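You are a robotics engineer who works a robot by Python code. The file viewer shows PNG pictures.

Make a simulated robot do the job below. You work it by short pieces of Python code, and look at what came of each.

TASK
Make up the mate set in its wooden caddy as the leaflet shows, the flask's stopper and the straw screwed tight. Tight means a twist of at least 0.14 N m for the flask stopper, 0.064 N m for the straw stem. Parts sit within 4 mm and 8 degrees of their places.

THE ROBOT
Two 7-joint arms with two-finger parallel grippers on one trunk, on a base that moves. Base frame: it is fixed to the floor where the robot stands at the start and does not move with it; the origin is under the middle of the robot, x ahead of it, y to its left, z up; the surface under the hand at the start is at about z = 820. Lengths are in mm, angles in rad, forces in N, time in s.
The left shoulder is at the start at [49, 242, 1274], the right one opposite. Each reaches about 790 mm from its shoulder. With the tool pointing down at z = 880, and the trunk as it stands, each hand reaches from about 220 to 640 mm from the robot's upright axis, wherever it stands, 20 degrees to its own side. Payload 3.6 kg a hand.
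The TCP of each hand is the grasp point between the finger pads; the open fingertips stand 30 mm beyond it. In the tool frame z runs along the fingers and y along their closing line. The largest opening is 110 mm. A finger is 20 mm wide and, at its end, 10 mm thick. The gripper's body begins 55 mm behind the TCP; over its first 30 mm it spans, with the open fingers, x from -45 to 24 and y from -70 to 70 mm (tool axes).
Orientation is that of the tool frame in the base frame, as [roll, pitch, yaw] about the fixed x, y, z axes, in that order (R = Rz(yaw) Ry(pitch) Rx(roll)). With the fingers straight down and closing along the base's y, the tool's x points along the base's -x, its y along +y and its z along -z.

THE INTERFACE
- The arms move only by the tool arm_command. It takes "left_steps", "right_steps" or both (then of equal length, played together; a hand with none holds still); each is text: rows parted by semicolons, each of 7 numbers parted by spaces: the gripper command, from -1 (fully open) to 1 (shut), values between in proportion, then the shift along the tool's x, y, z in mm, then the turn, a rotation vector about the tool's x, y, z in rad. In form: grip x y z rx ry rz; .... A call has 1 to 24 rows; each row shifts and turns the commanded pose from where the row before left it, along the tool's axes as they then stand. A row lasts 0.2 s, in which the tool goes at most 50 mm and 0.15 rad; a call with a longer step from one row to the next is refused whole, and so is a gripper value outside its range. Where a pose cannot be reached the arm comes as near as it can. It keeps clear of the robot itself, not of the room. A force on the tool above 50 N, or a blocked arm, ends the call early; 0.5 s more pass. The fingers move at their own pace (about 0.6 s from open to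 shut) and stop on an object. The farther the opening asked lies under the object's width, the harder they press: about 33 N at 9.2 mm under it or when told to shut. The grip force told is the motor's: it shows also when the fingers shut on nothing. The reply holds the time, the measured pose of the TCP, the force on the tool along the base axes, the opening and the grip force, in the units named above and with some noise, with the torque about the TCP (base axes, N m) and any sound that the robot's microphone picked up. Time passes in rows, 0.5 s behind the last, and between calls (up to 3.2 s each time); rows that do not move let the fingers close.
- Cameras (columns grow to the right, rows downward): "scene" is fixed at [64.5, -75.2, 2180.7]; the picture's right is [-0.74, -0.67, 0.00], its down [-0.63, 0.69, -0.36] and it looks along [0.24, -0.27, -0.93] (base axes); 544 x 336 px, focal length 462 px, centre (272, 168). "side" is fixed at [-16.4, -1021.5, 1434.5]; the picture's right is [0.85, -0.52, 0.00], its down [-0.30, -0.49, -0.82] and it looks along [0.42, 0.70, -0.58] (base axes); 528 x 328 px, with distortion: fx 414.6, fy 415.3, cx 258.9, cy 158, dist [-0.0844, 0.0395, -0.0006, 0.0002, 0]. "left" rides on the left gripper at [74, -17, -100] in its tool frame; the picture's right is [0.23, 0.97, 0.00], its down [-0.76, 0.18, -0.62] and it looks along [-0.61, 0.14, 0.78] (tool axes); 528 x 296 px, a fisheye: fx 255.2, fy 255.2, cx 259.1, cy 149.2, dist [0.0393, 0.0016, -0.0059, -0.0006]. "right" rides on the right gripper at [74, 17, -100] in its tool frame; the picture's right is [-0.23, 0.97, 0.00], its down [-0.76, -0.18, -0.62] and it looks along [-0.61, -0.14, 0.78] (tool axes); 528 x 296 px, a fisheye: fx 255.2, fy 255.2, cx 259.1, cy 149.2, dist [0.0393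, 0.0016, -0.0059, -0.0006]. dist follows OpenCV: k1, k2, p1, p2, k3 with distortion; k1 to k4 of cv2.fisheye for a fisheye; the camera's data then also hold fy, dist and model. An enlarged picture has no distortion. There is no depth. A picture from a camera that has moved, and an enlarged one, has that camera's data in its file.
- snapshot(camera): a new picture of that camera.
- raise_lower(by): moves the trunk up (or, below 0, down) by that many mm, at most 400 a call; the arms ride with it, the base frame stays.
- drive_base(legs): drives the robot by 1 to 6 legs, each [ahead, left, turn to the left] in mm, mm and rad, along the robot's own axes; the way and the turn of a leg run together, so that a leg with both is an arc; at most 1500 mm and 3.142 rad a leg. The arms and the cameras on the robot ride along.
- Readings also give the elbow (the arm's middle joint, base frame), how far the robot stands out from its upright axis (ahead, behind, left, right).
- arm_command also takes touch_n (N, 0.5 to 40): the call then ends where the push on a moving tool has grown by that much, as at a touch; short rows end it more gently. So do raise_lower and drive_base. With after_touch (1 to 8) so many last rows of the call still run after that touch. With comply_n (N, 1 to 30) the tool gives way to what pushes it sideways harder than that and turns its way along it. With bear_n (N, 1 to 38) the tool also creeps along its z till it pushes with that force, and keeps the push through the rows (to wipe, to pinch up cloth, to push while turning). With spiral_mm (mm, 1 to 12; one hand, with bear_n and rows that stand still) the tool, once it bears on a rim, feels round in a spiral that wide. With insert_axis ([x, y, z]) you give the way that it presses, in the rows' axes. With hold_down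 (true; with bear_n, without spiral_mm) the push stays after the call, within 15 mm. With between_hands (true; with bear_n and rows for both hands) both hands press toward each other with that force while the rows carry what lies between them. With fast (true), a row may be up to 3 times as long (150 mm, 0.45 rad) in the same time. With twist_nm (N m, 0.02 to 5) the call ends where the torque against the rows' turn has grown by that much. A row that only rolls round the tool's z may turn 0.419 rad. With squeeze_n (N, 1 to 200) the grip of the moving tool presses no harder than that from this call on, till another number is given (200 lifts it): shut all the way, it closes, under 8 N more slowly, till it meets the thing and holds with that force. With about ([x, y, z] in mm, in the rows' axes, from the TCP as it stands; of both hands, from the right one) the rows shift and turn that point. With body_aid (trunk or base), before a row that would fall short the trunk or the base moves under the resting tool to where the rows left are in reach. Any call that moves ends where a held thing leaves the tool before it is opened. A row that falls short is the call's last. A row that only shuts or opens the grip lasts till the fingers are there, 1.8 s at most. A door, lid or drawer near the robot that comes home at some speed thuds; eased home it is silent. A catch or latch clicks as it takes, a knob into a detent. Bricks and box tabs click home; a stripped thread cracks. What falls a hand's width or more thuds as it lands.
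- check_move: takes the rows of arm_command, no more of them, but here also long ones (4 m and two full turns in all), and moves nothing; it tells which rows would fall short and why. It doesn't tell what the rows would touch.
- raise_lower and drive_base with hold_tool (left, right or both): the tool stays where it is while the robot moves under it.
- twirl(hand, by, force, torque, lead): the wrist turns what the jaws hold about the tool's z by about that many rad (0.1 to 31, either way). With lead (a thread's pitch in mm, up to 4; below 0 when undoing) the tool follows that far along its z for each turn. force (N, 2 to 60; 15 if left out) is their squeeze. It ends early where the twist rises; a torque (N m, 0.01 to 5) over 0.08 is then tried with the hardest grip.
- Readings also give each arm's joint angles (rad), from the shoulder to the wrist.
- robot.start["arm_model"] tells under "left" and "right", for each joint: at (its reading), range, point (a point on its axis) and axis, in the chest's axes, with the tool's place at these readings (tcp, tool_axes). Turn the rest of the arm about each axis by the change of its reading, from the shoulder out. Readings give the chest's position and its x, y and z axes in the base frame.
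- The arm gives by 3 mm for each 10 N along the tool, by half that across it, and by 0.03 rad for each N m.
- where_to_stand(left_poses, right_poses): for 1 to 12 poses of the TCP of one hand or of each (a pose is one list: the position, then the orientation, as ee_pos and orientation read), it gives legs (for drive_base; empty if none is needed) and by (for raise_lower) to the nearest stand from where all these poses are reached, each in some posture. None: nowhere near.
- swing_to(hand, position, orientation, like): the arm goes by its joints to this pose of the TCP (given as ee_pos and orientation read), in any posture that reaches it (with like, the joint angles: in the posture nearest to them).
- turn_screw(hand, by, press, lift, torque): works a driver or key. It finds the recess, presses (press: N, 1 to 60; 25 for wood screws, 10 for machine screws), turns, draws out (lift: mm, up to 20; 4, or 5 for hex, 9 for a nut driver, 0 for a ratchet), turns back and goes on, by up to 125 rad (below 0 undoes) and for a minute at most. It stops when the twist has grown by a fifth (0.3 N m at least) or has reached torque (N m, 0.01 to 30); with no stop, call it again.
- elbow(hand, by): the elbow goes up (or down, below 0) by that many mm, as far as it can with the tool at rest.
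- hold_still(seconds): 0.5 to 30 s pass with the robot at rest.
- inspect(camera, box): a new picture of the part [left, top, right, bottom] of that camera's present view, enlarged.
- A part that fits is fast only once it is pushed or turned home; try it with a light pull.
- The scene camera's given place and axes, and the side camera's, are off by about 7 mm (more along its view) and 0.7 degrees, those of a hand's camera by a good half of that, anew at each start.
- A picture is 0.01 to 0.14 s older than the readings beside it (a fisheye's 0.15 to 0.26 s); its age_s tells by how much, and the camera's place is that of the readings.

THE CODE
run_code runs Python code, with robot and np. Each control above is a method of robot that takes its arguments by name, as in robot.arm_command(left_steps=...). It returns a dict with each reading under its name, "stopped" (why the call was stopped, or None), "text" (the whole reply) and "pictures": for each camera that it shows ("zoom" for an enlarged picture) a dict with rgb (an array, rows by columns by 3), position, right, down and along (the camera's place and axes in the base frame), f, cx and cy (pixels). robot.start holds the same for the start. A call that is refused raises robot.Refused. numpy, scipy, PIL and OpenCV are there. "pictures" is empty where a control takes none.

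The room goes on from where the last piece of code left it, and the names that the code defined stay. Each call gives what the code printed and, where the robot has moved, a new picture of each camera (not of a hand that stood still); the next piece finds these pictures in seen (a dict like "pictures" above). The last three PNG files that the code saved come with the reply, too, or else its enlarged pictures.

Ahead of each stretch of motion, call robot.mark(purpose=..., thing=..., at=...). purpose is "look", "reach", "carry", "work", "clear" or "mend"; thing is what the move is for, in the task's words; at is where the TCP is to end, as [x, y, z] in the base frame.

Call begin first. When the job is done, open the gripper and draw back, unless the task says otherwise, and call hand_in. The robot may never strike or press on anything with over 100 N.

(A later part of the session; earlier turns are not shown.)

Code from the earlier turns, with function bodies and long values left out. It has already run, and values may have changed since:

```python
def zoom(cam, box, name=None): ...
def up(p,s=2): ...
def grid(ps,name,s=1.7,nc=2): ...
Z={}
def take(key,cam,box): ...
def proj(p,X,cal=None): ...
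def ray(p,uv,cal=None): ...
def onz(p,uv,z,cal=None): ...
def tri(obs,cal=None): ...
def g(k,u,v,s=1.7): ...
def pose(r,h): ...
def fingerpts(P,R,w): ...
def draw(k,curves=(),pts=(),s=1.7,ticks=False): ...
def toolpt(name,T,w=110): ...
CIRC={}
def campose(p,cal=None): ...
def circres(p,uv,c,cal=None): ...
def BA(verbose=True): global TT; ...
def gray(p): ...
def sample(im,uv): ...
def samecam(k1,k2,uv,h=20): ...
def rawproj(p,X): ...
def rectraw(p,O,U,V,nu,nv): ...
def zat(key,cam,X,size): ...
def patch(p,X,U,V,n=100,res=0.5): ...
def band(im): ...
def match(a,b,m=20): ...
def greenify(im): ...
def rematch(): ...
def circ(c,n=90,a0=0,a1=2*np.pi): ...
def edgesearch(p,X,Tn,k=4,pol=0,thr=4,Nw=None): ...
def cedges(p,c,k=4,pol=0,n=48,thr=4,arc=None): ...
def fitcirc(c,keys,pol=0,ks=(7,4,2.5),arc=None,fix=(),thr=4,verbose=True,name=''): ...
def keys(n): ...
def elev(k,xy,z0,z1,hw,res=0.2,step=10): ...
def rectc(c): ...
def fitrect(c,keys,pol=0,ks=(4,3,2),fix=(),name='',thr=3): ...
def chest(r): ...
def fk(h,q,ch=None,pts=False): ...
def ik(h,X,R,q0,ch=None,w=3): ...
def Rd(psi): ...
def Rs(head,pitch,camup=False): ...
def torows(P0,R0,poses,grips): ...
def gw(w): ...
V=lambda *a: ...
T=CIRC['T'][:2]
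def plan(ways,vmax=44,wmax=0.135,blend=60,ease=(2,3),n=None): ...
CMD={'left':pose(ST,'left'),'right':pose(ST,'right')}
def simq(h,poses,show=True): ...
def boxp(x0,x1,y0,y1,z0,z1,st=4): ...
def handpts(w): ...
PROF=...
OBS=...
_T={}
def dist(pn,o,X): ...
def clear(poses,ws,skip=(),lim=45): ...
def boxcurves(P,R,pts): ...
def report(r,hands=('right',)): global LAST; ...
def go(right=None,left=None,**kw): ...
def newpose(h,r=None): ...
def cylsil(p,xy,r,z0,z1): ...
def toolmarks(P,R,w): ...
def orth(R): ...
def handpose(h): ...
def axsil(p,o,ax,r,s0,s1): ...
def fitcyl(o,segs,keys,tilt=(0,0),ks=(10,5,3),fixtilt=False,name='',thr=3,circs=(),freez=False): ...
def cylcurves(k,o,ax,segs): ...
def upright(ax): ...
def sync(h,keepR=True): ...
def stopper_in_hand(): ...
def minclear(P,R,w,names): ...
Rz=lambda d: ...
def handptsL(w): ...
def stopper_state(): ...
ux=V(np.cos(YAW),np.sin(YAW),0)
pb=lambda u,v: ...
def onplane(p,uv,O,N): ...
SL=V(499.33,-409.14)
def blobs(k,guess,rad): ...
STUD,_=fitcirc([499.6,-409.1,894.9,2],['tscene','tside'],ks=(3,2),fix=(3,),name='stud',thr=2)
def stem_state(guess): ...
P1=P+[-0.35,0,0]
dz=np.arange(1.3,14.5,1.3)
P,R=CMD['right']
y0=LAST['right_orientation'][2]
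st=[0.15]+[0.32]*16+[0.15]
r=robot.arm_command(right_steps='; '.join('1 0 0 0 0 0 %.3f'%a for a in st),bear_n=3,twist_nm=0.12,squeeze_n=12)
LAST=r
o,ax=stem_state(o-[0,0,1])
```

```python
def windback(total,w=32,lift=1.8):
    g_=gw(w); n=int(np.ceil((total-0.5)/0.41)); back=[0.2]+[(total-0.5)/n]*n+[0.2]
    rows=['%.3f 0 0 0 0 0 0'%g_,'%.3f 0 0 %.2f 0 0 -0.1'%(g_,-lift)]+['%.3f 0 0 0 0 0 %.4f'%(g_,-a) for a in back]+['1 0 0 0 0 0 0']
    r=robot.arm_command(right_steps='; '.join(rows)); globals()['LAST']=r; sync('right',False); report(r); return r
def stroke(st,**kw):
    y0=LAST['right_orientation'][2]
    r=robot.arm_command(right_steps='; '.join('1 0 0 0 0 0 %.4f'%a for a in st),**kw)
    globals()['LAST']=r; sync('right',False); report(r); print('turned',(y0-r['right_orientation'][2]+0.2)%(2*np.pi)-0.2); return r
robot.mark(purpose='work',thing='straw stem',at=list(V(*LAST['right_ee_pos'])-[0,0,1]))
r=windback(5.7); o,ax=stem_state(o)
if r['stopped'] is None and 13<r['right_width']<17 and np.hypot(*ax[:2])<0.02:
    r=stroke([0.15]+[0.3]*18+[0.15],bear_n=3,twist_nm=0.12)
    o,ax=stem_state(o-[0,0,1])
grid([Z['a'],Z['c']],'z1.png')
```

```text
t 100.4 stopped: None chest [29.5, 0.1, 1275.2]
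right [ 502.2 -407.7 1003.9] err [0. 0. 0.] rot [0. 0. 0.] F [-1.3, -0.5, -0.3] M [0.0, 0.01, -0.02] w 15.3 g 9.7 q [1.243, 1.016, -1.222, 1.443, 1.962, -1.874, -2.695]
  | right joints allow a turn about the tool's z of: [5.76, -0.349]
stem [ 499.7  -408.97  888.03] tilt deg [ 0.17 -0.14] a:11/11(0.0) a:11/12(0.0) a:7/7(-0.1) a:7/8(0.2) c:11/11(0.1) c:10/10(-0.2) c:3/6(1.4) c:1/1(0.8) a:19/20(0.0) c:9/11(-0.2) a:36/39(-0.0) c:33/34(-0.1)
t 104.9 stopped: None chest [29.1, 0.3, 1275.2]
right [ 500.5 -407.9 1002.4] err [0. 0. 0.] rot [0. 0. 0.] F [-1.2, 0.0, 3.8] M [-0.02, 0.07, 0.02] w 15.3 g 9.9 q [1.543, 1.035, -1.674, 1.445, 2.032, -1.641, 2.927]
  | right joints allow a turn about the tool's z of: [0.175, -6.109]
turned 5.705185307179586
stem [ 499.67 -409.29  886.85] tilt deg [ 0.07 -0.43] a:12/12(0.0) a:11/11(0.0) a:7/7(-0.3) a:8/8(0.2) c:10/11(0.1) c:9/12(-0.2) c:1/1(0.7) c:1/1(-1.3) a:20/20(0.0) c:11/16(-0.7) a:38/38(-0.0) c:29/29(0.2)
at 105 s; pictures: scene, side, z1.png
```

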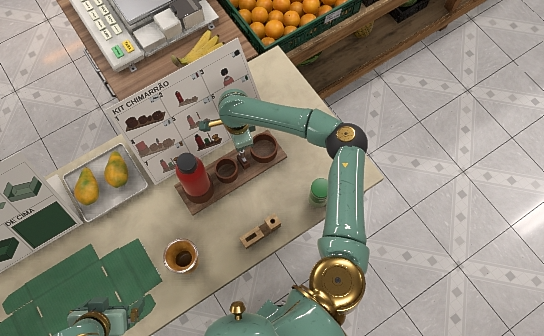

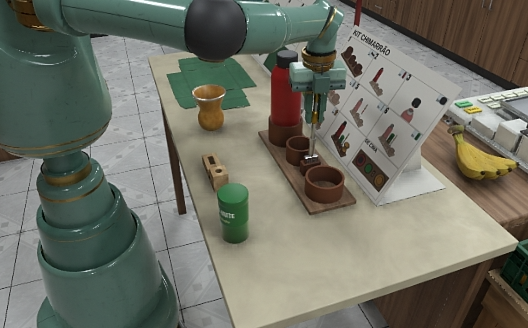

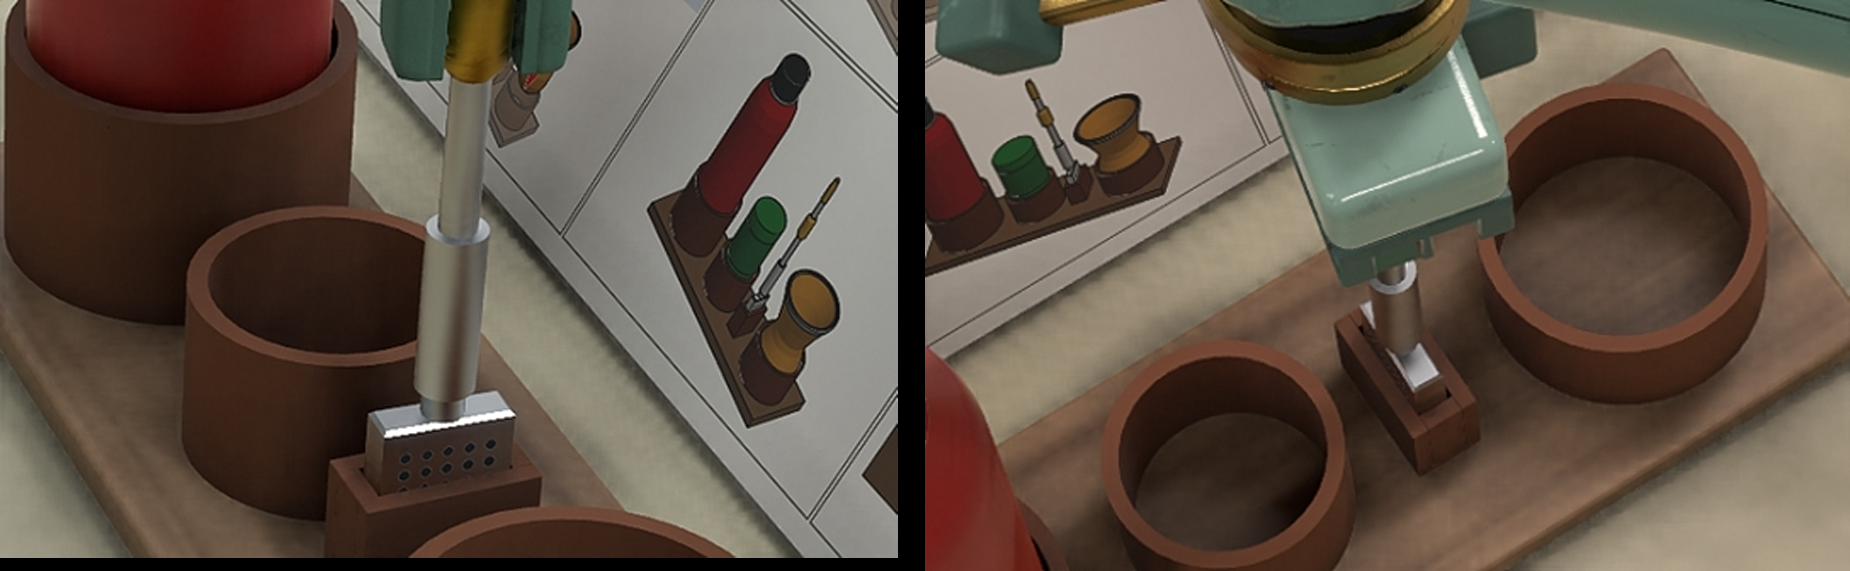

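```python
robot.mark(purpose='work',thing='straw stem',at=list(V(*LAST['right_ee_pos'])-[0,0,1]))
r=windback(5.6,lift=1.5); o,ax=stem_state(o)
if r['stopped'] is None and 13<r['right_width']<17 and np.hypot(*ax[:2])<0.025:
    r=stroke([0.15]+[0.24]*22+[0.17],bear_n=3,twist_nm=0.1)
    o,ax=stem_state(o-[0,0,1])
grid([Z['a'],Z['c']],'z1.png')
```

```text
t 110.8 stopped: None chest [29.3, 0.4, 1275.4]
right [ 500.3 -407.8 1004.6] err [0. 0. 0.] rot [0. 0. 0.] F [1.1, 0.9, 1.4] M [0.1, -0.05, 0.01] w 15.3 g 9.8 q [1.152, 1.0, -1.087, 1.45, 1.936, -1.937, -2.576]
  | right joints allow a turn about the tool's z of: [5.76, -0.524]
stem [ 499.61 -409.07  886.91] tilt deg [-0.01  0.06] a:12/12(-0.0) a:12/12(0.0) a:7/7(-0.3) a:7/7(0.2) c:11/11(0.0) c:9/12(-0.2) c:5/7(1.5) c:4/5(0.2) a:20/20(-0.0) c:15/17(-0.5) a:36/39(-0.0) c:33/33(0.0)
t 116.0 stopped: None chest [28.1, 0.0, 1276.2]
right [ 500.4 -407.7 1002.7] err [0. 0. 0.] rot [0. 0. 0.] F [-0.7, -0.3, 3.3] M [-0.03, 0.01, 0.0] w 15.3 g 9.9 q [1.466, 1.035, -1.564, 1.445, 2.009, -1.696, 2.95]
  | right joints allow a turn about the tool's z of: [0.0, -6.109]
turned 5.604185307179586
stem [ 499.76 -409.16  885.97] tilt deg [-0.02 -0.26] a:12/12(0.0) a:12/12(0.0) a:8/8(-0.1) a:7/7(0.5) c:11/11(-0.0) c:9/10(-0.1) c:1/2(-0.5) c:2/2(-0.5) a:20/20(0.0) c:14/15(-0.5) a:38/39(-0.0) c:29/31(0.2)
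at 116 s; pictures: scene, side, z1.png
```

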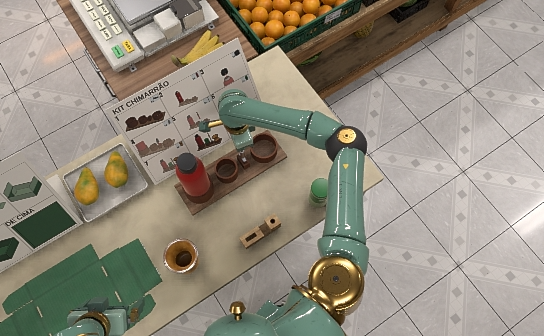

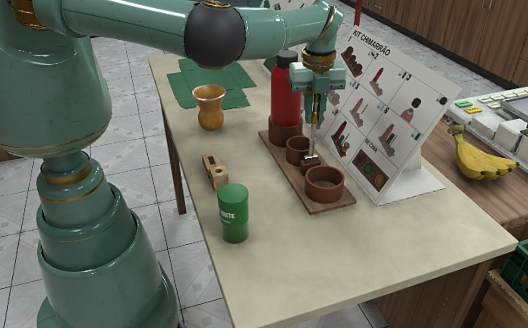

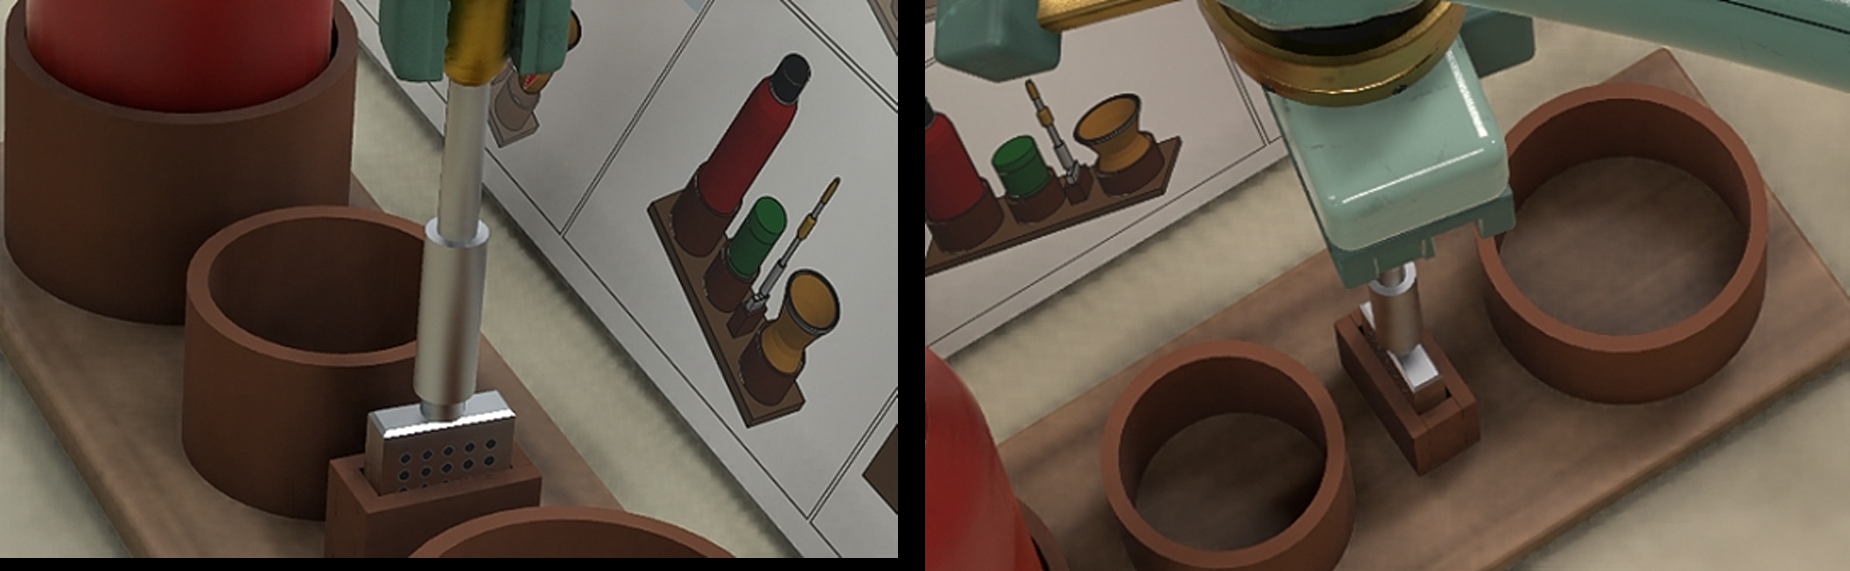

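```python
robot.mark(purpose='work',thing='straw stem',at=list(V(*LAST['right_ee_pos'])))
r=windback(3.6,lift=0.5); o,ax=stem_state(o)
if r['stopped'] is None and 13<r['right_width']<17 and np.hypot(*ax[:2])<0.025:
    r=stroke([0.15]+[0.25]*5+[0.18,0.12]+[0.06]*16,bear_n=3,twist_nm=0.11)
    o,ax=stem_state(o)
grid([Z['a'],Z['c']],'z1.png')
```

```text
t 120.8 stopped: None chest [28.4, -0.2, 1276.5]
right [ 500.5 -408.2 1002.6] err [0. 0. 0.] rot [0. 0. 0.] F [0.4, -0.4, 1.5] M [-0.06, -0.01, 0.02] w 15.0 g 10.1 q [1.216, 1.012, -1.19, 1.443, 1.95, -1.883, -0.592]
  | right joints allow a turn about the tool's z of: [3.665, -2.443]
stem [ 500.01 -409.29  886.06] tilt deg [ 0.21 -0.29] a:12/12(0.0) a:12/12(0.0) a:7/7(-0.2) a:7/7(0.3) c:10/11(0.0) c:10/11(-0.2) c:1/1(0.5) c:6/8(-0.2) a:19/19(-0.0) c:16/18(-0.2) a:37/38(-0.0) c:34/35(0.2)
t 127.6 stopped: None chest [28.1, -0.2, 1276.5]
right [ 499.1 -407.7  999.7] err [0. 0. 0.] rot [0. 0. 0.] F [-1.4, -0.3, 3.1] M [-0.12, 0.11, 0.08] w 15.4 g 10.3 q [1.361, 1.037, -1.417, 1.452, 1.972, -1.751, 2.025]
  | right joints allow a turn about the tool's z of: [1.047, -5.061]
turned 2.655185307179586
stem [ 499.69 -408.75  885.67] tilt deg [0.03 0.32] a:12/12(-0.0) a:11/11(-0.0) a:4/5(-0.3) a:7/7(0.5) c:10/11(-0.2) c:10/12(-0.1) c:3/4(0.9) c:6/6(-0.2) a:21/21(0.0) c:17/20(-0.4) a:37/38(0.0) c:41/44(-0.0)
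at 128 s; pictures: scene, right, side, z1.png
```

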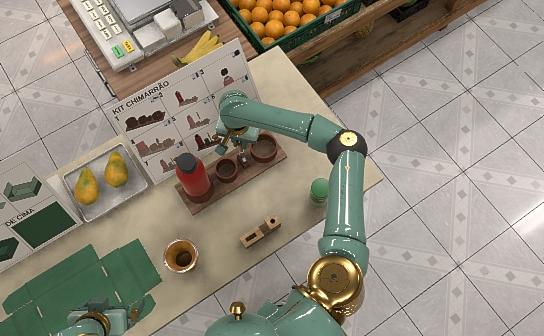

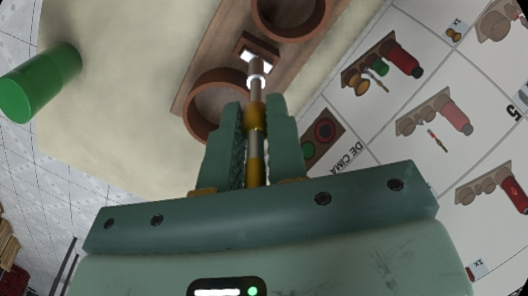

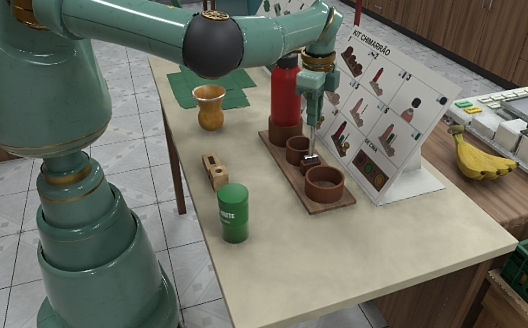

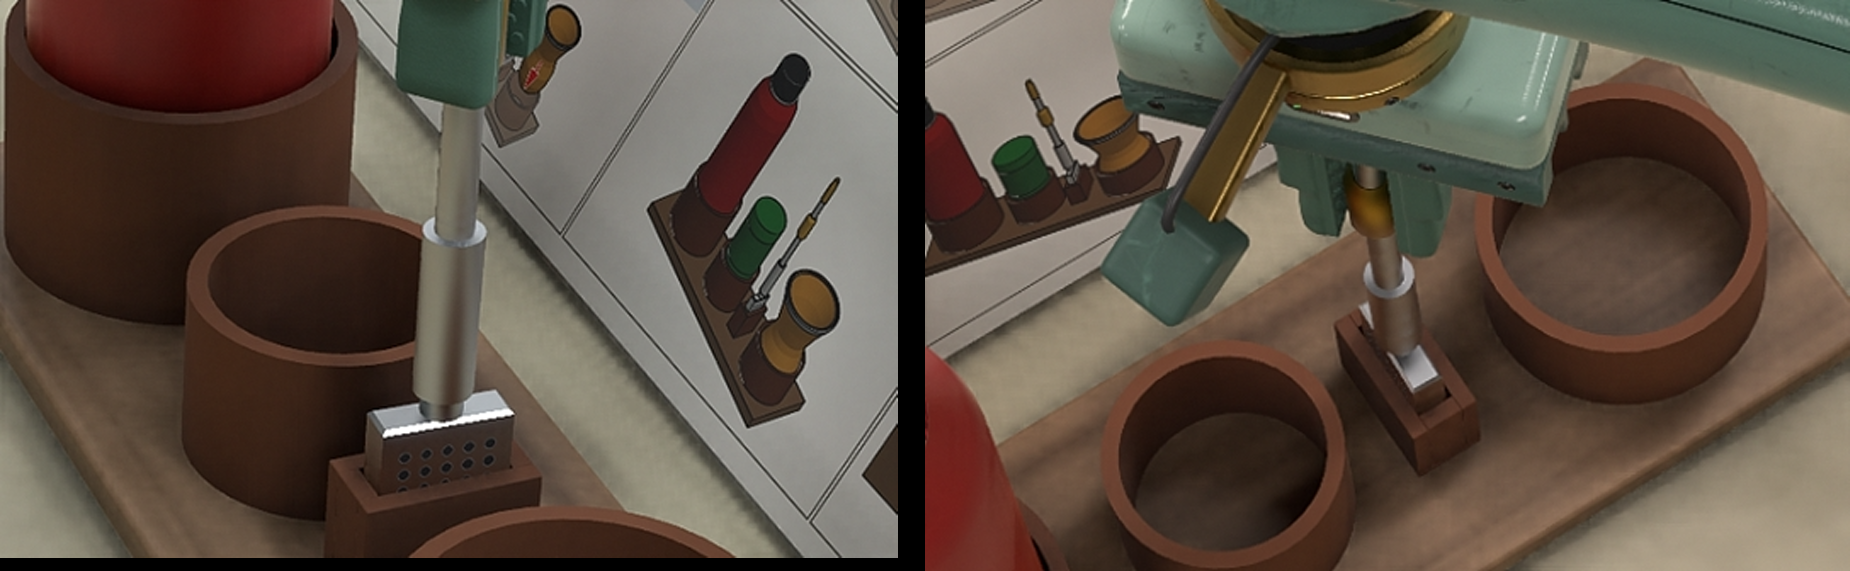

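```python
robot.mark(purpose='work',thing='straw stem',at=list(V(*LAST['right_ee_pos'])))
r=stroke([0.01,0.02]+[0.03]*7+[0.015,0,0,0],twist_nm=0.15,squeeze_n=19)
print([l for l in r['text'].split('\n') if 'right' in l and ('moment' in l or 'mean' in l or 'force' in l)])
o,ax=stem_state(o); grid([Z['a'],Z['c']],'z1.png')
```

```text
t 130.3 stopped: None chest [28.2, -0.2, 1276.5]
right [ 499.  -407.7  999.6] err [0. 0. 0.] rot [0. 0. 0.] F [-1.1, -0.9, 3.7] M [-0.03, 0.04, 0.09] w 14.9 g 18.5 q [1.377, 1.037, -1.44, 1.447, 1.983, -1.744, 2.274]
  | right joints allow a turn about the tool's z of: [0.698, -5.411]
turned 0.2579999999999998
['right_wrist_force: [-1.1, -0.9, 3.7]', 'right_mean force: [-0.59, -0.81, 3.14]', 'right_moment: [-0.03, 0.04, 0.09]', 'right_grasp_force: 18.5']
stem [ 499.68 -408.72  885.62] tilt deg [-0.04  0.31] a:12/12(-0.0) a:11/11(-0.3) a:6/7(-0.0) a:6/6(0.2) c:11/11(-0.1) c:11/12(-0.1) c:0/1(1.8) c:6/6(-0.2) a:20/20(-0.1) c:18/20(-0.4) a:36/36(-0.0) c:33/34(-0.0)
at 130 s; pictures: scene, right, side, z1.png
```

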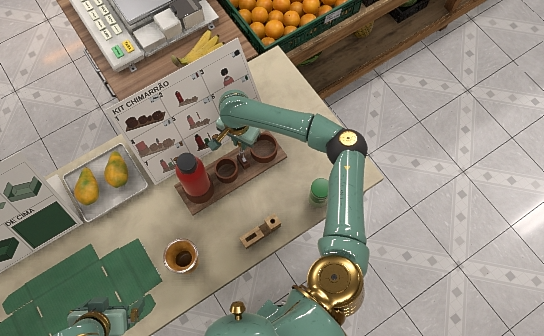

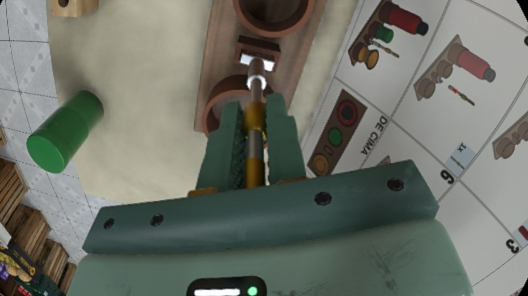

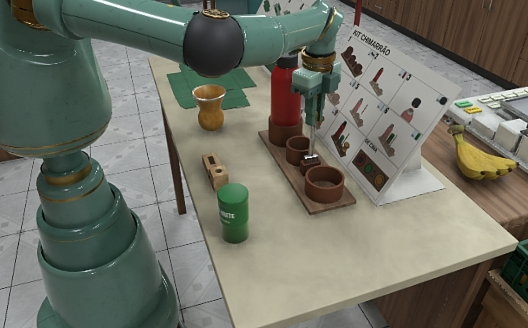

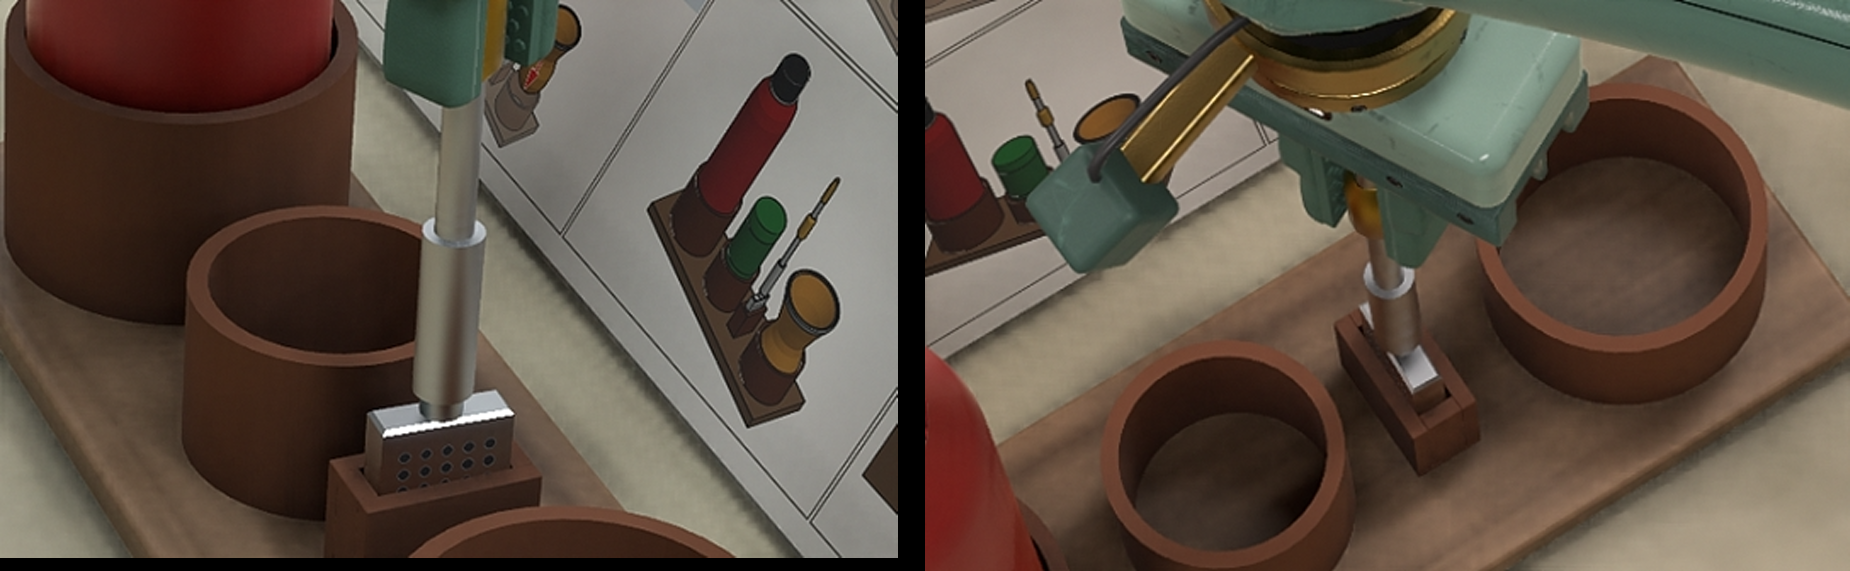

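```python
ms=[]
for i in range(5):
    r=robot.hold_still(seconds=0.5); ms.append(r['right_moment'])
LAST=r; print(np.array(ms),np.mean(ms,0)); print([l for l in r['text'].split('\n') if 'right' in l])
```

```text
[[-0.03  0.04  0.09]
 [-0.04  0.04  0.11]
 [-0.02  0.09  0.08]
 [ 0.    0.08  0.08]
 [-0.04  0.05  0.08]] [-0.03  0.06  0.09]
['right_ee_pos: [499.1, -407.7, 999.6]', 'right_orientation: [3.141, 0.0, 1.812]', 'right_wrist_force: [-0.6, -0.7, 3.5]', 'right_mean force: [-0.73, -0.42, 3.97]', 'right_moment: [-0.04, 0.05, 0.08]', 'right_width: 14.9', 'right_grasp_force: 18.7', 'right_joint angles: [1.377, 1.035, -1.44, 1.447, 1.983, -1.744, 2.274]', 'right_elbow: [224.8, -496.0, 1229.0]']
at 133 s; pictures: scene, side
```

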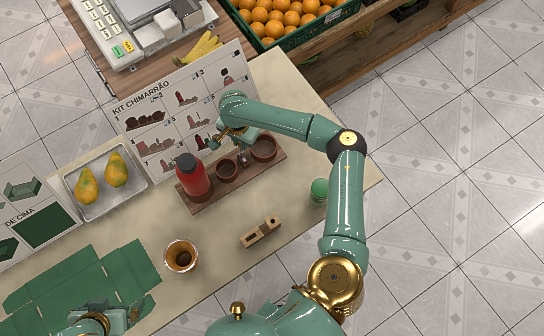

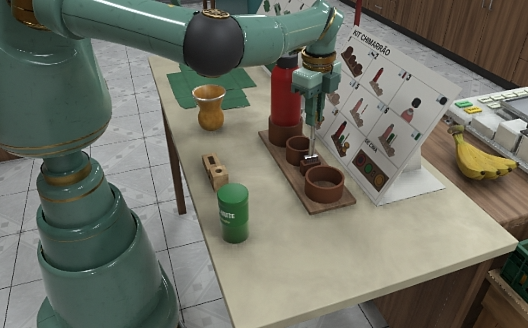

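```python
robot.mark(purpose='work',thing='straw stem',at=list(V(*LAST['right_ee_pos'])))
r=stroke([0.005,0.015]+[0.025]*5+[0.01,0,0],twist_nm=0.12,squeeze_n=28)
ms=[r['right_moment']]
for i in range(2):
    r=robot.hold_still(seconds=0.5); ms.append(r['right_moment'])
LAST=r; print(np.array(ms),np.mean(ms,0))
o,ax=stem_state(o)
```

```text
t 134.3 stopped: stopped in row 4 (right hand): the torque grew by the amount asked; the commanded pose is now the measured one chest [28.4, -0.3, 1276.5]
right [ 499.5 -407.5  999.6] err [0. 0. 0.] rot [0. 0. 0.] F [-0.4, -0.4, 1.5] M [0.0, 0.01, 0.15] w 14.8 g 32.7 q [1.381, 1.031, -1.445, 1.442, 1.986, -1.749, 2.321]
  | right joints allow a turn about the tool's z of: [0.698, -5.411]
  | stopped in row 4 (right hand): the torque grew by the amount asked; the commanded pose is now the measured one
turned 0.04300000000000015
[[ 0.    0.01  0.15]
 [-0.01  0.01  0.14]
 [-0.01  0.02  0.11]] [-0.01  0.01  0.13]
stem [ 499.98 -408.79  885.68] tilt deg [0.14 0.37] a:12/12(-0.0) a:11/12(-0.0) a:7/8(-0.0) a:5/5(0.5) c:10/11(0.0) c:11/12(-0.2) c:6/6(-0.2) a:19/20(0.0) c:15/18(-0.1) a:33/35(-0.0) c:31/33(0.0)
at 135 s; pictures: scene, side, 361_zoom.png, 362_zoom.png
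```

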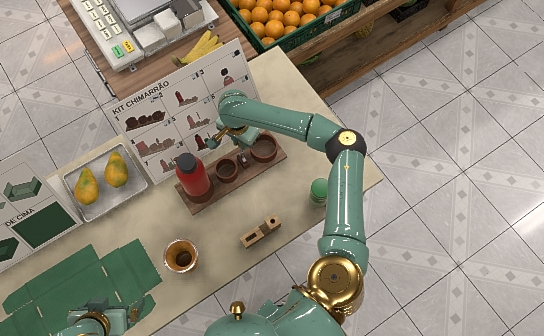

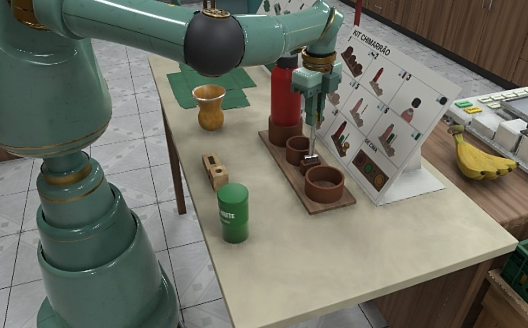

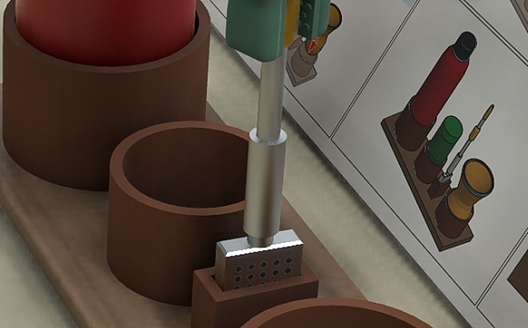

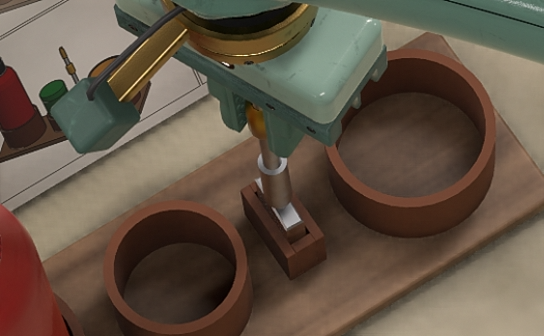

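```python
PROF['straw']=([0,48,48.1,96,96.1,133,133.1,166,166.1,218],[11,11,7,7,4.5,4.5,8,8,5,5]); _T.pop('straw',None)
OBS['straw']=('straw',V(500,-408.6,832)); B=V(513.15,-349.85)
def partclear(P,R,w,names):
    out={}
    for n in names:
        b=min((dist(*OBS[n],P+pts@R.T).min(),pn) for pn,pts in handpts(w).items()); out[n]=(round(float(b[0])),b[1])
    return out
for psi in(77,100,120,200,215,230,245,257,270,285,300):
    print('top',psi,partclear(V(*B,945),Rd(psi),72,['flask','straw']))
for head in(-23,-13,-3,7):
  for pitch in(60,45,30):
    R=Rs(head,pitch); P=V(*B,915)-15*R[:,2]; print(head,pitch,partclear(P,R,70,['flask','straw','rB']))
```

```text
top 77 {'flask': (-25, 'cam'), 'straw': (10, 'back')}
top 100 {'flask': (-25, 'cam'), 'straw': (6, 'back')}
top 120 {'flask': (1, 'cam'), 'straw': (11, 'back')}
top 200 {'flask': (4, 'rail'), 'straw': (2, 'rail')}
top 215 {'flask': (13, 'back'), 'straw': (13, 'rail')}
top 230 {'flask': (11, 'back'), 'straw': (22, 'rail')}
top 245 {'flask': (15, 'back'), 'straw': (10, 'cam')}
top 257 {'flask': (17, 'back'), 'straw': (-2, 'cam')}
top 270 {'flask': (15, 'back'), 'straw': (-1, 'cam')}
top 285 {'flask': (11, 'back'), 'straw': (4, 'cam')}
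top 300 {'flask': (13, 'rail'), 'straw': (13, 'rail')}
-23 60 {'flask': (5, 'rail'), 'straw': (3, 'fing'), 'rB': (20, 'fing')}
-23 45 {'flask': (8, 'rail'), 'straw': (5, 'fing'), 'rB': (20, 'fing')}
-23 30 {'flask': (10, 'fing'), 'straw': (7, 'fing'), 'rB': (22, 'fing')}
-13 60 {'flask': (9, 'rail'), 'straw': (3, 'fing'), 'rB': (20, 'fing')}
-13 45 {'flask': (12, 'fing'), 'straw': (3, 'fing'), 'rB': (20, 'fing')}
-13 30 {'flask': (12, 'fing'), 'straw': (3, 'fing'), 'rB': (22, 'fing')}
-3 60 {'flask': (12, 'fing'), 'straw': (-2, 'rail'), 'rB': (20, 'fing')}
-3 45 {'flask': (12, 'fing'), 'straw': (2, 'fing'), 'rB': (20, 'fing')}
-3 30 {'flask': (14, 'fing'), 'straw': (2, 'fing'), 'rB': (22, 'fing')}
7 60 {'flask': (14, 'fing'), 'straw': (-6, 'rail'), 'rB': (20, 'fing')}
7 45 {'flask': (14, 'fing'), 'straw': (0, 'fing'), 'rB': (20, 'fing')}
7 30 {'flask': (14, 'fing'), 'straw': (0, 'fing'), 'rB': (22, 'fing')}
at 135 s; pictures: none, as the robot has not moved
```

```python
sync('right',False); P,R=CMD['right']; Pu=P+[0,0,102]
ps,ws=plan([(P,R,44),(Pu,R,60)],vmax=40,ease=(2,1))
robot.mark(purpose='clear',thing='straw stem',at=list(Pu))
r=go(right=([(P,R)]+ps,[44]+ws))
o,ax=stem_state(o)
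for c in('scene','side'): zat('t'+c,c,V(*T,920),130)
cT,_=fitcirc(CIRC['T'],['tscene','tside'],arc=(95,265),name='tin')
P,R=CMD['right']; RT=Rd(237); GT=V(*cT[:2],938)
ways=[(P,R,60),(V(*cT[:2],1075),RT,84),(GT,RT,84)]
ps,ws=plan(ways,blend=70,wmax=0.143,ease=(1.5,5)); print(len(ps)); clear(*plan(ways,blend=70,n=80))
print(robot.check_move(right_steps=torows(P,R,ps[:24],[0]*24))['text'])
grid([Z['a'],Z['c']],'z1.png')
```

```text
t 137.0 stopped: None chest [28.6, -0.3, 1276.5]
right [ 499.2 -406.8 1102.1] err [-0.3  0.7  0.5] rot [ 0.08 -0.1   0.  ] F [0.3, -0.7, -0.7] M [-0.04, -0.04, 0.02] w 60.2 g 0.1 q [1.599, 1.058, -1.44, 1.485, 2.22, -2.037, 2.478]
  | right joints allow a turn about the tool's z of: [0.524, -5.934]
stem [ 499.79 -409.14  885.67] tilt deg [-0.19 -0.08] a:12/12(-0.0) a:11/12(0.0) a:5/7(-0.1) a:8/8(0.2) c:11/11(0.0) c:10/11(-0.2) c:7/7(0.4) c:6/6(-0.4) a:21/21(-0.2) c:14/16(-0.3) a:37/38(-0.0) c:41/42(0.0)
tin [ 252.84 -483.14  930.43   29.23]  tscene 16 0.13 tside 22 0.29
23
{('straw', 'fing'): (16.6, 12), ('tin', 'fing'): (12.7, 79)}
every row is in reach
at 137 s; pictures: scene, right, side, z1.png
```

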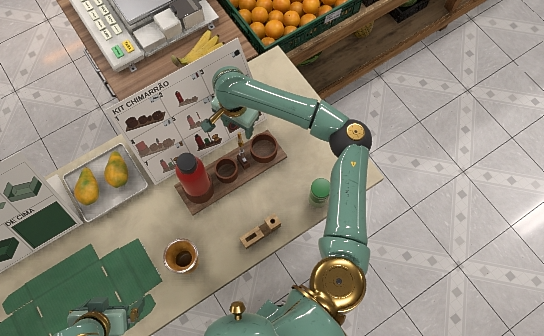

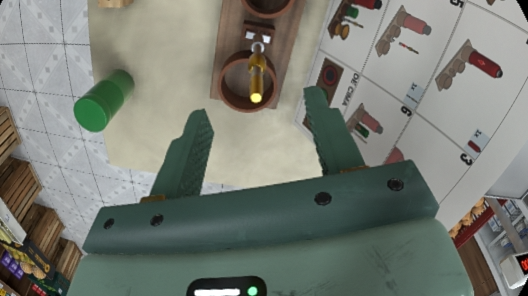

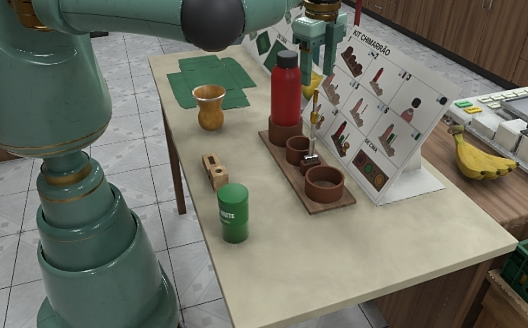

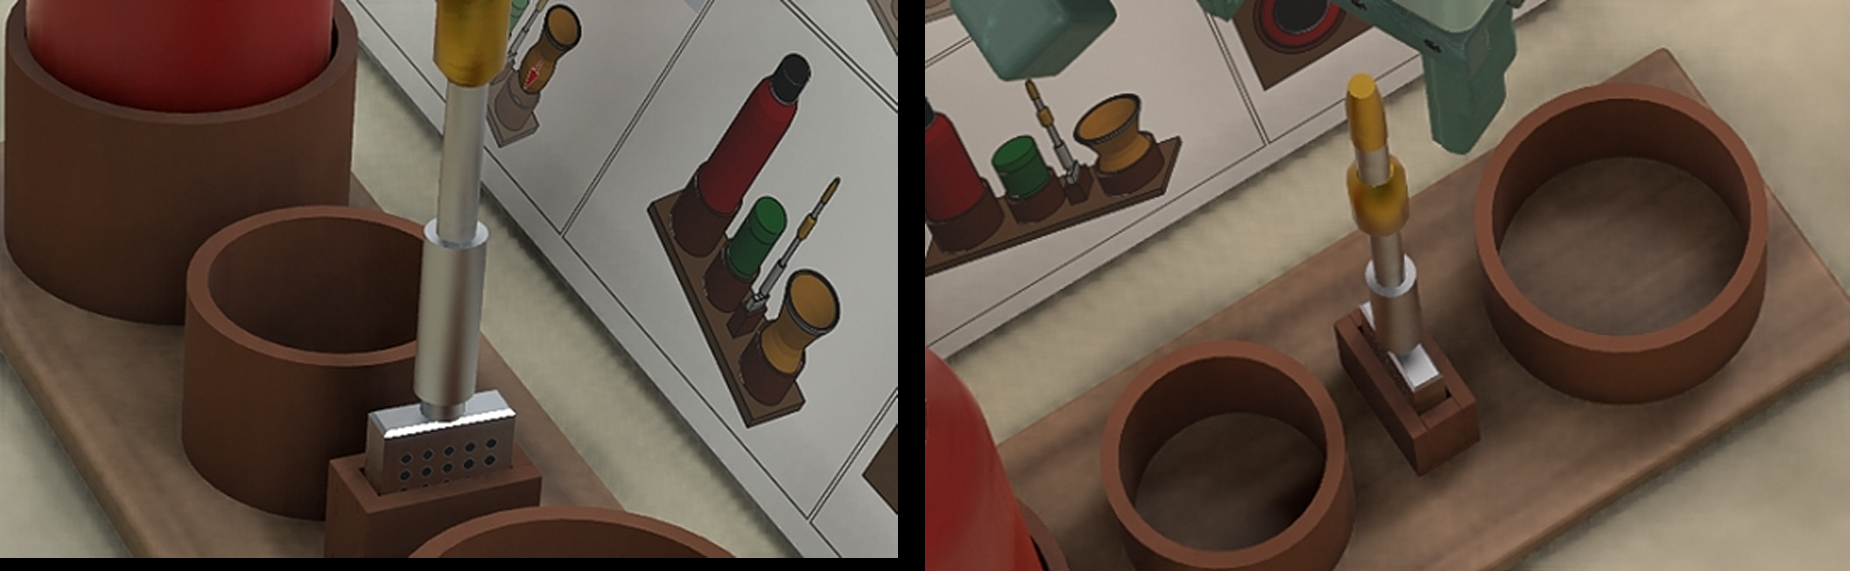

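```python
ways=[(P,R,60),(V(*cT[:2],1085),RT,84),(GT,RT,84)]
ps,ws=plan(ways,blend=70,wmax=0.143,ease=(1.5,5)); print(len(ps))
ps=(ps+ps[-1:])[:24]
robot.mark(purpose='reach',thing='yerba mate tin',at=list(GT))
r=go(right=(ps,[84]*len(ps)))
newpose('right'); Ph,Rh=handpose('right'); Pm,Rm=pose(LAST,'right')
zat('b','right',Ph+Rh@V(0,0,15),85); zat('a','side',V(*T,920),130)
c3,_=fitcirc([*(Ph+Rh@V(0,0,7.6)),29.25],['b'],arc=(90,270),fix=(3,),ks=(30,15,8,4),name='top hand'); print(Rh.T@(c3[:3]-Ph),'by reading',Rm.T@(cT[:3]-Pm))
grid([draw('a',[circ(cT)],toolmarks(Pm,Rm,84)),draw('b',[circ(c3)],toolmarks(Ph,Rh,84))],'z1.png')
```

```text
23
t 142.1 stopped: None chest [28.3, -0.4, 1276.4]
right [ 254.3 -483.4  938.5] err [ 1.46 -0.26  0.5 ] rot [ 0.15  0.01 -0.13] F [-0.9, 0.4, 0.7] M [-0.03, -0.01, -0.01] w 84.2 g 0.1 q [1.384, 1.768, -1.876, 2.101, 1.655, -1.246, -0.255]
  | right joints allow a turn about the tool's z of: [3.142, -2.618]
top hand [ 254.02 -481.96  927.8    29.25]  b 24 0.23
[-0.29  0.97  8.36] by reading [0.6  1.35 8.08]
at 142 s; pictures: scene, right, side, z1.png
```

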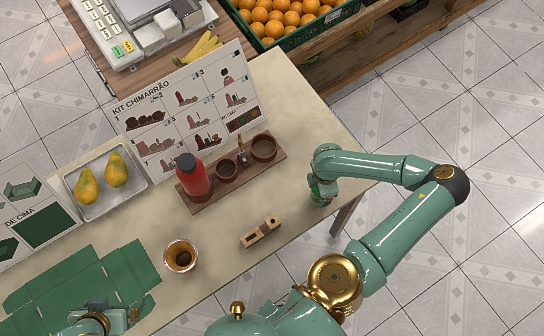

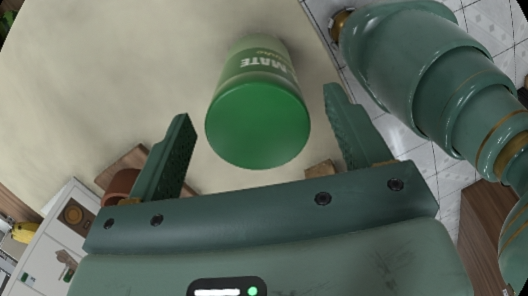

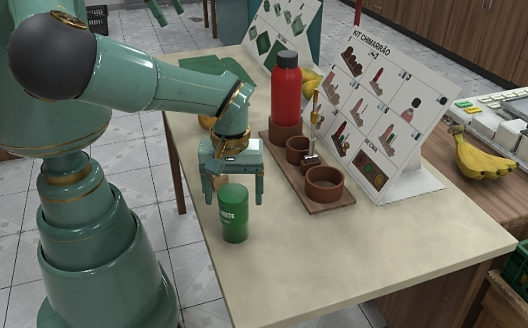

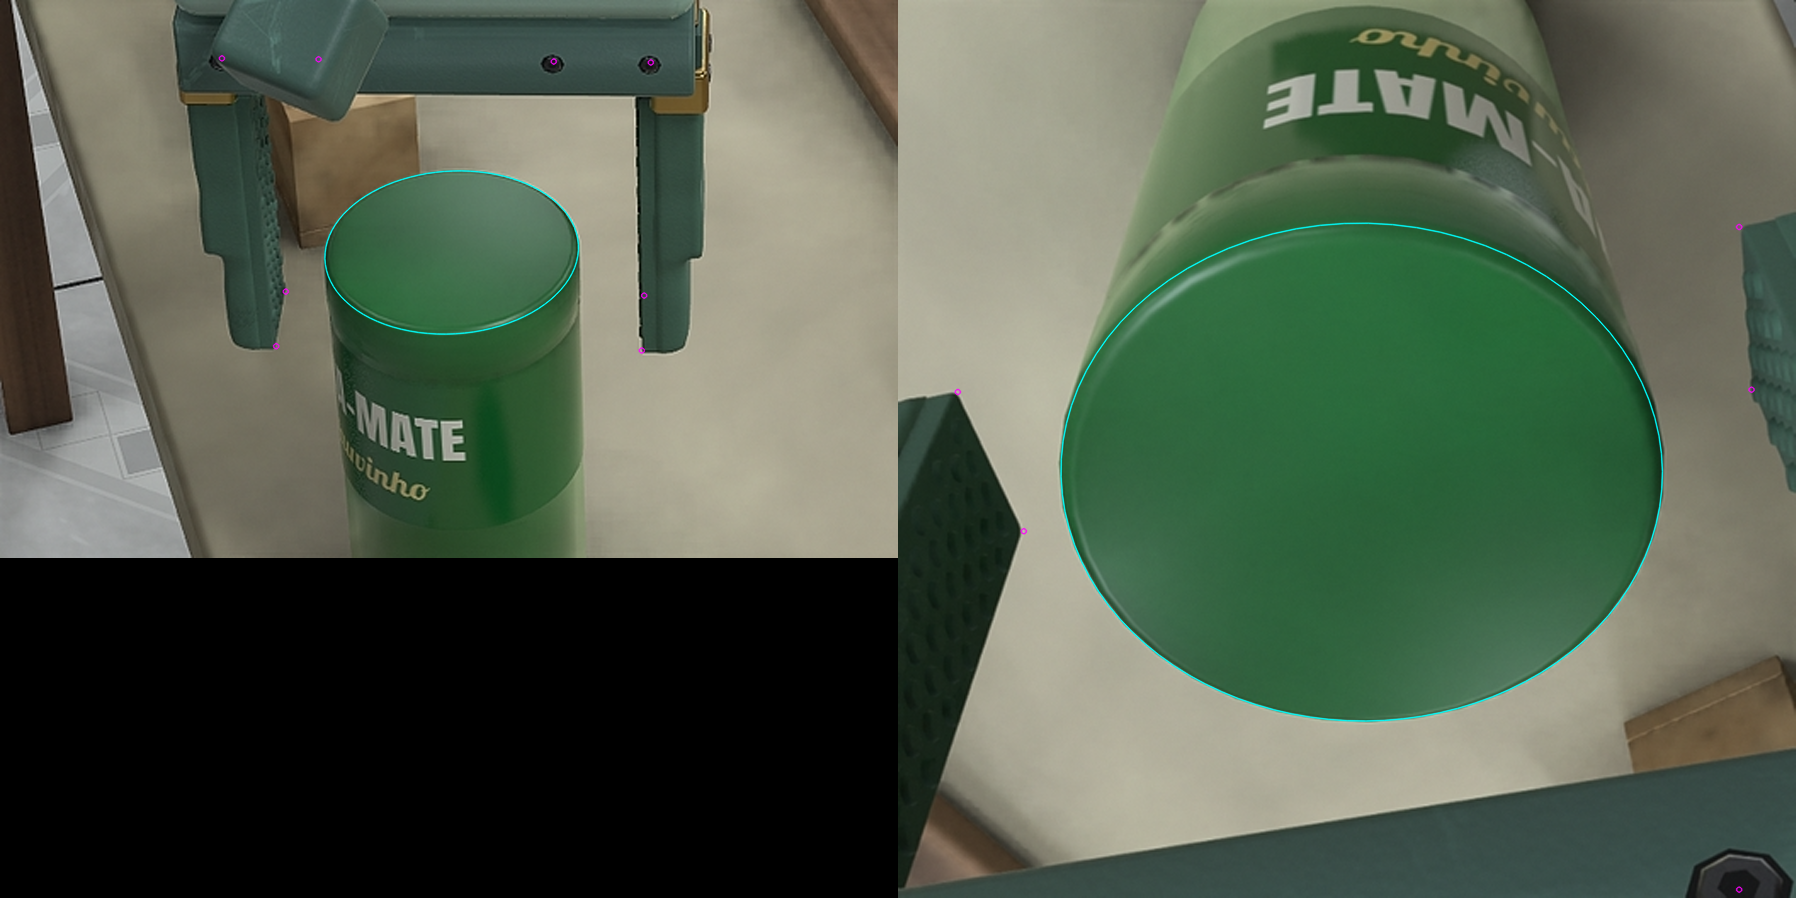

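```python
P,R=CMD['right']; G4=P+R@V(0,1.1,3)
for c in('scene','side'): zat('t'+c,c,CIRC['B'][:3],120)
cBr,_=fitcirc(CIRC['B'],['tscene','tside'],pol=1,name='B'); B=cBr[:2]
H=V(*B,876.7+8+115)
ways=[(G4,R,0),(G4+[0,0,85],R,0),(H-95*ux+[0,0,28],R,0),(H+[0,0,22],R,0),(H,R,0)]
ps,ws=plan(ways,blend=45,vmax=32,ease=(3,6)); print(len(ps))
pp,_=plan(ways,blend=45,n=80); clear(pp,[58]*80,skip=['tin'])
a=np.linspace(0,6.28,40); TP=np.vstack([np.c_[29.3*np.cos(a),29.3*np.sin(a),np.full(40,z)] for z in range(5,116,10)])
ct_={n:round(min(dist(*OBS[n],p+TP@rr.T).min() for p,rr in pp),1) for n in('straw','flask','rA','rB')}; print(ct_)
ck=robot.check_move(right_steps=torows(P,R,ps,[1]*24))['text']; print(ck)
robot.mark(purpose='reach',thing='yerba mate tin',at=list(G4))
r=go(right=([(G4,R)]*2,[70,0]),squeeze_n=20)
if r['stopped'] is None and 54<r['right_width']<60 and 'every row' in ck and min(ct_.values())>6:
    robot.mark(purpose='carry',thing='yerba mate tin',at=[*B,947])
    r=go(right=(ps+ps[-1:],[0]*(len(ps)+1)))
    zat('a','side',V(*B,925),130); zat('c','scene',V(*B,925),130)
    o,ax=fitcyl(V(*B,885),[(28.95,6,80)],['a','c'],ks=(8,4,2),name='tin',thr=2)
    grid([draw(k,cylcurves(k,o,ax,[(28.95,0,100)])+[circ(cBr)]) for k in 'ac']+[Z['a'],Z['c']],'z1.png')
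```

```text
B [ 513.22 -349.75  876.64   29.99]  tscene 48 0.09 tside 35 0.14
18
{('straw', 'fing'): (29.1, 67), ('straw', 'rail'): (28.0, 79), ('flask', 'back'): (24.7, 79), ('flask', 'fing'): (43.8, 76), ('flask', 'rail'): (44.2, 79), ('straw', 'body'): (37.0, 79), ('straw', 'cam'): (42.0, 79)}
{'straw': np.float64(20.6), 'flask': np.float64(32.6), 'rA': np.float64(25.1), 'rB': np.float64(7.7)}
every row is in reach
t 143.6 stopped: None chest [28.6, -0.5, 1276.4]
right [ 252.1 -483.5  935.3] err [ 0.18 -0.96  0.3 ] rot [-0.19 -0.19 -0.07] F [0.0, -0.3, -0.1] M [0.0, 0.0, -0.01] w 58.7 g 19.4 q [1.377, 1.766, -1.881, 2.105, 1.632, -1.232, -0.248]
  | right joints allow a turn about the tool's z of: [3.142, -2.618]
t 147.4 stopped: None chest [29.8, -0.3, 1274.4]
right [ 513.2 -350.1  999.4] err [-0.02 -0.35 -0.3 ] rot [-0.29 -0.13  0.1 ] F [-0.1, 0.5, -2.1] M [0.02, 0.04, 0.01] w 58.3 g 19.2 q [1.471, 0.93, -1.566, 1.482, 1.99, -1.705, 0.086]
  | right joints allow a turn about the tool's z of: [2.967, -3.142]
tin [ 514.07 -349.78  885.  ] tilt deg [-0.25  0.43] a:7/8(0.0) a:24/24(0.0) c:19/21(0.2) c:20/21(-0.1)
at 147 s; pictures: scene, right, side, z1.png
```

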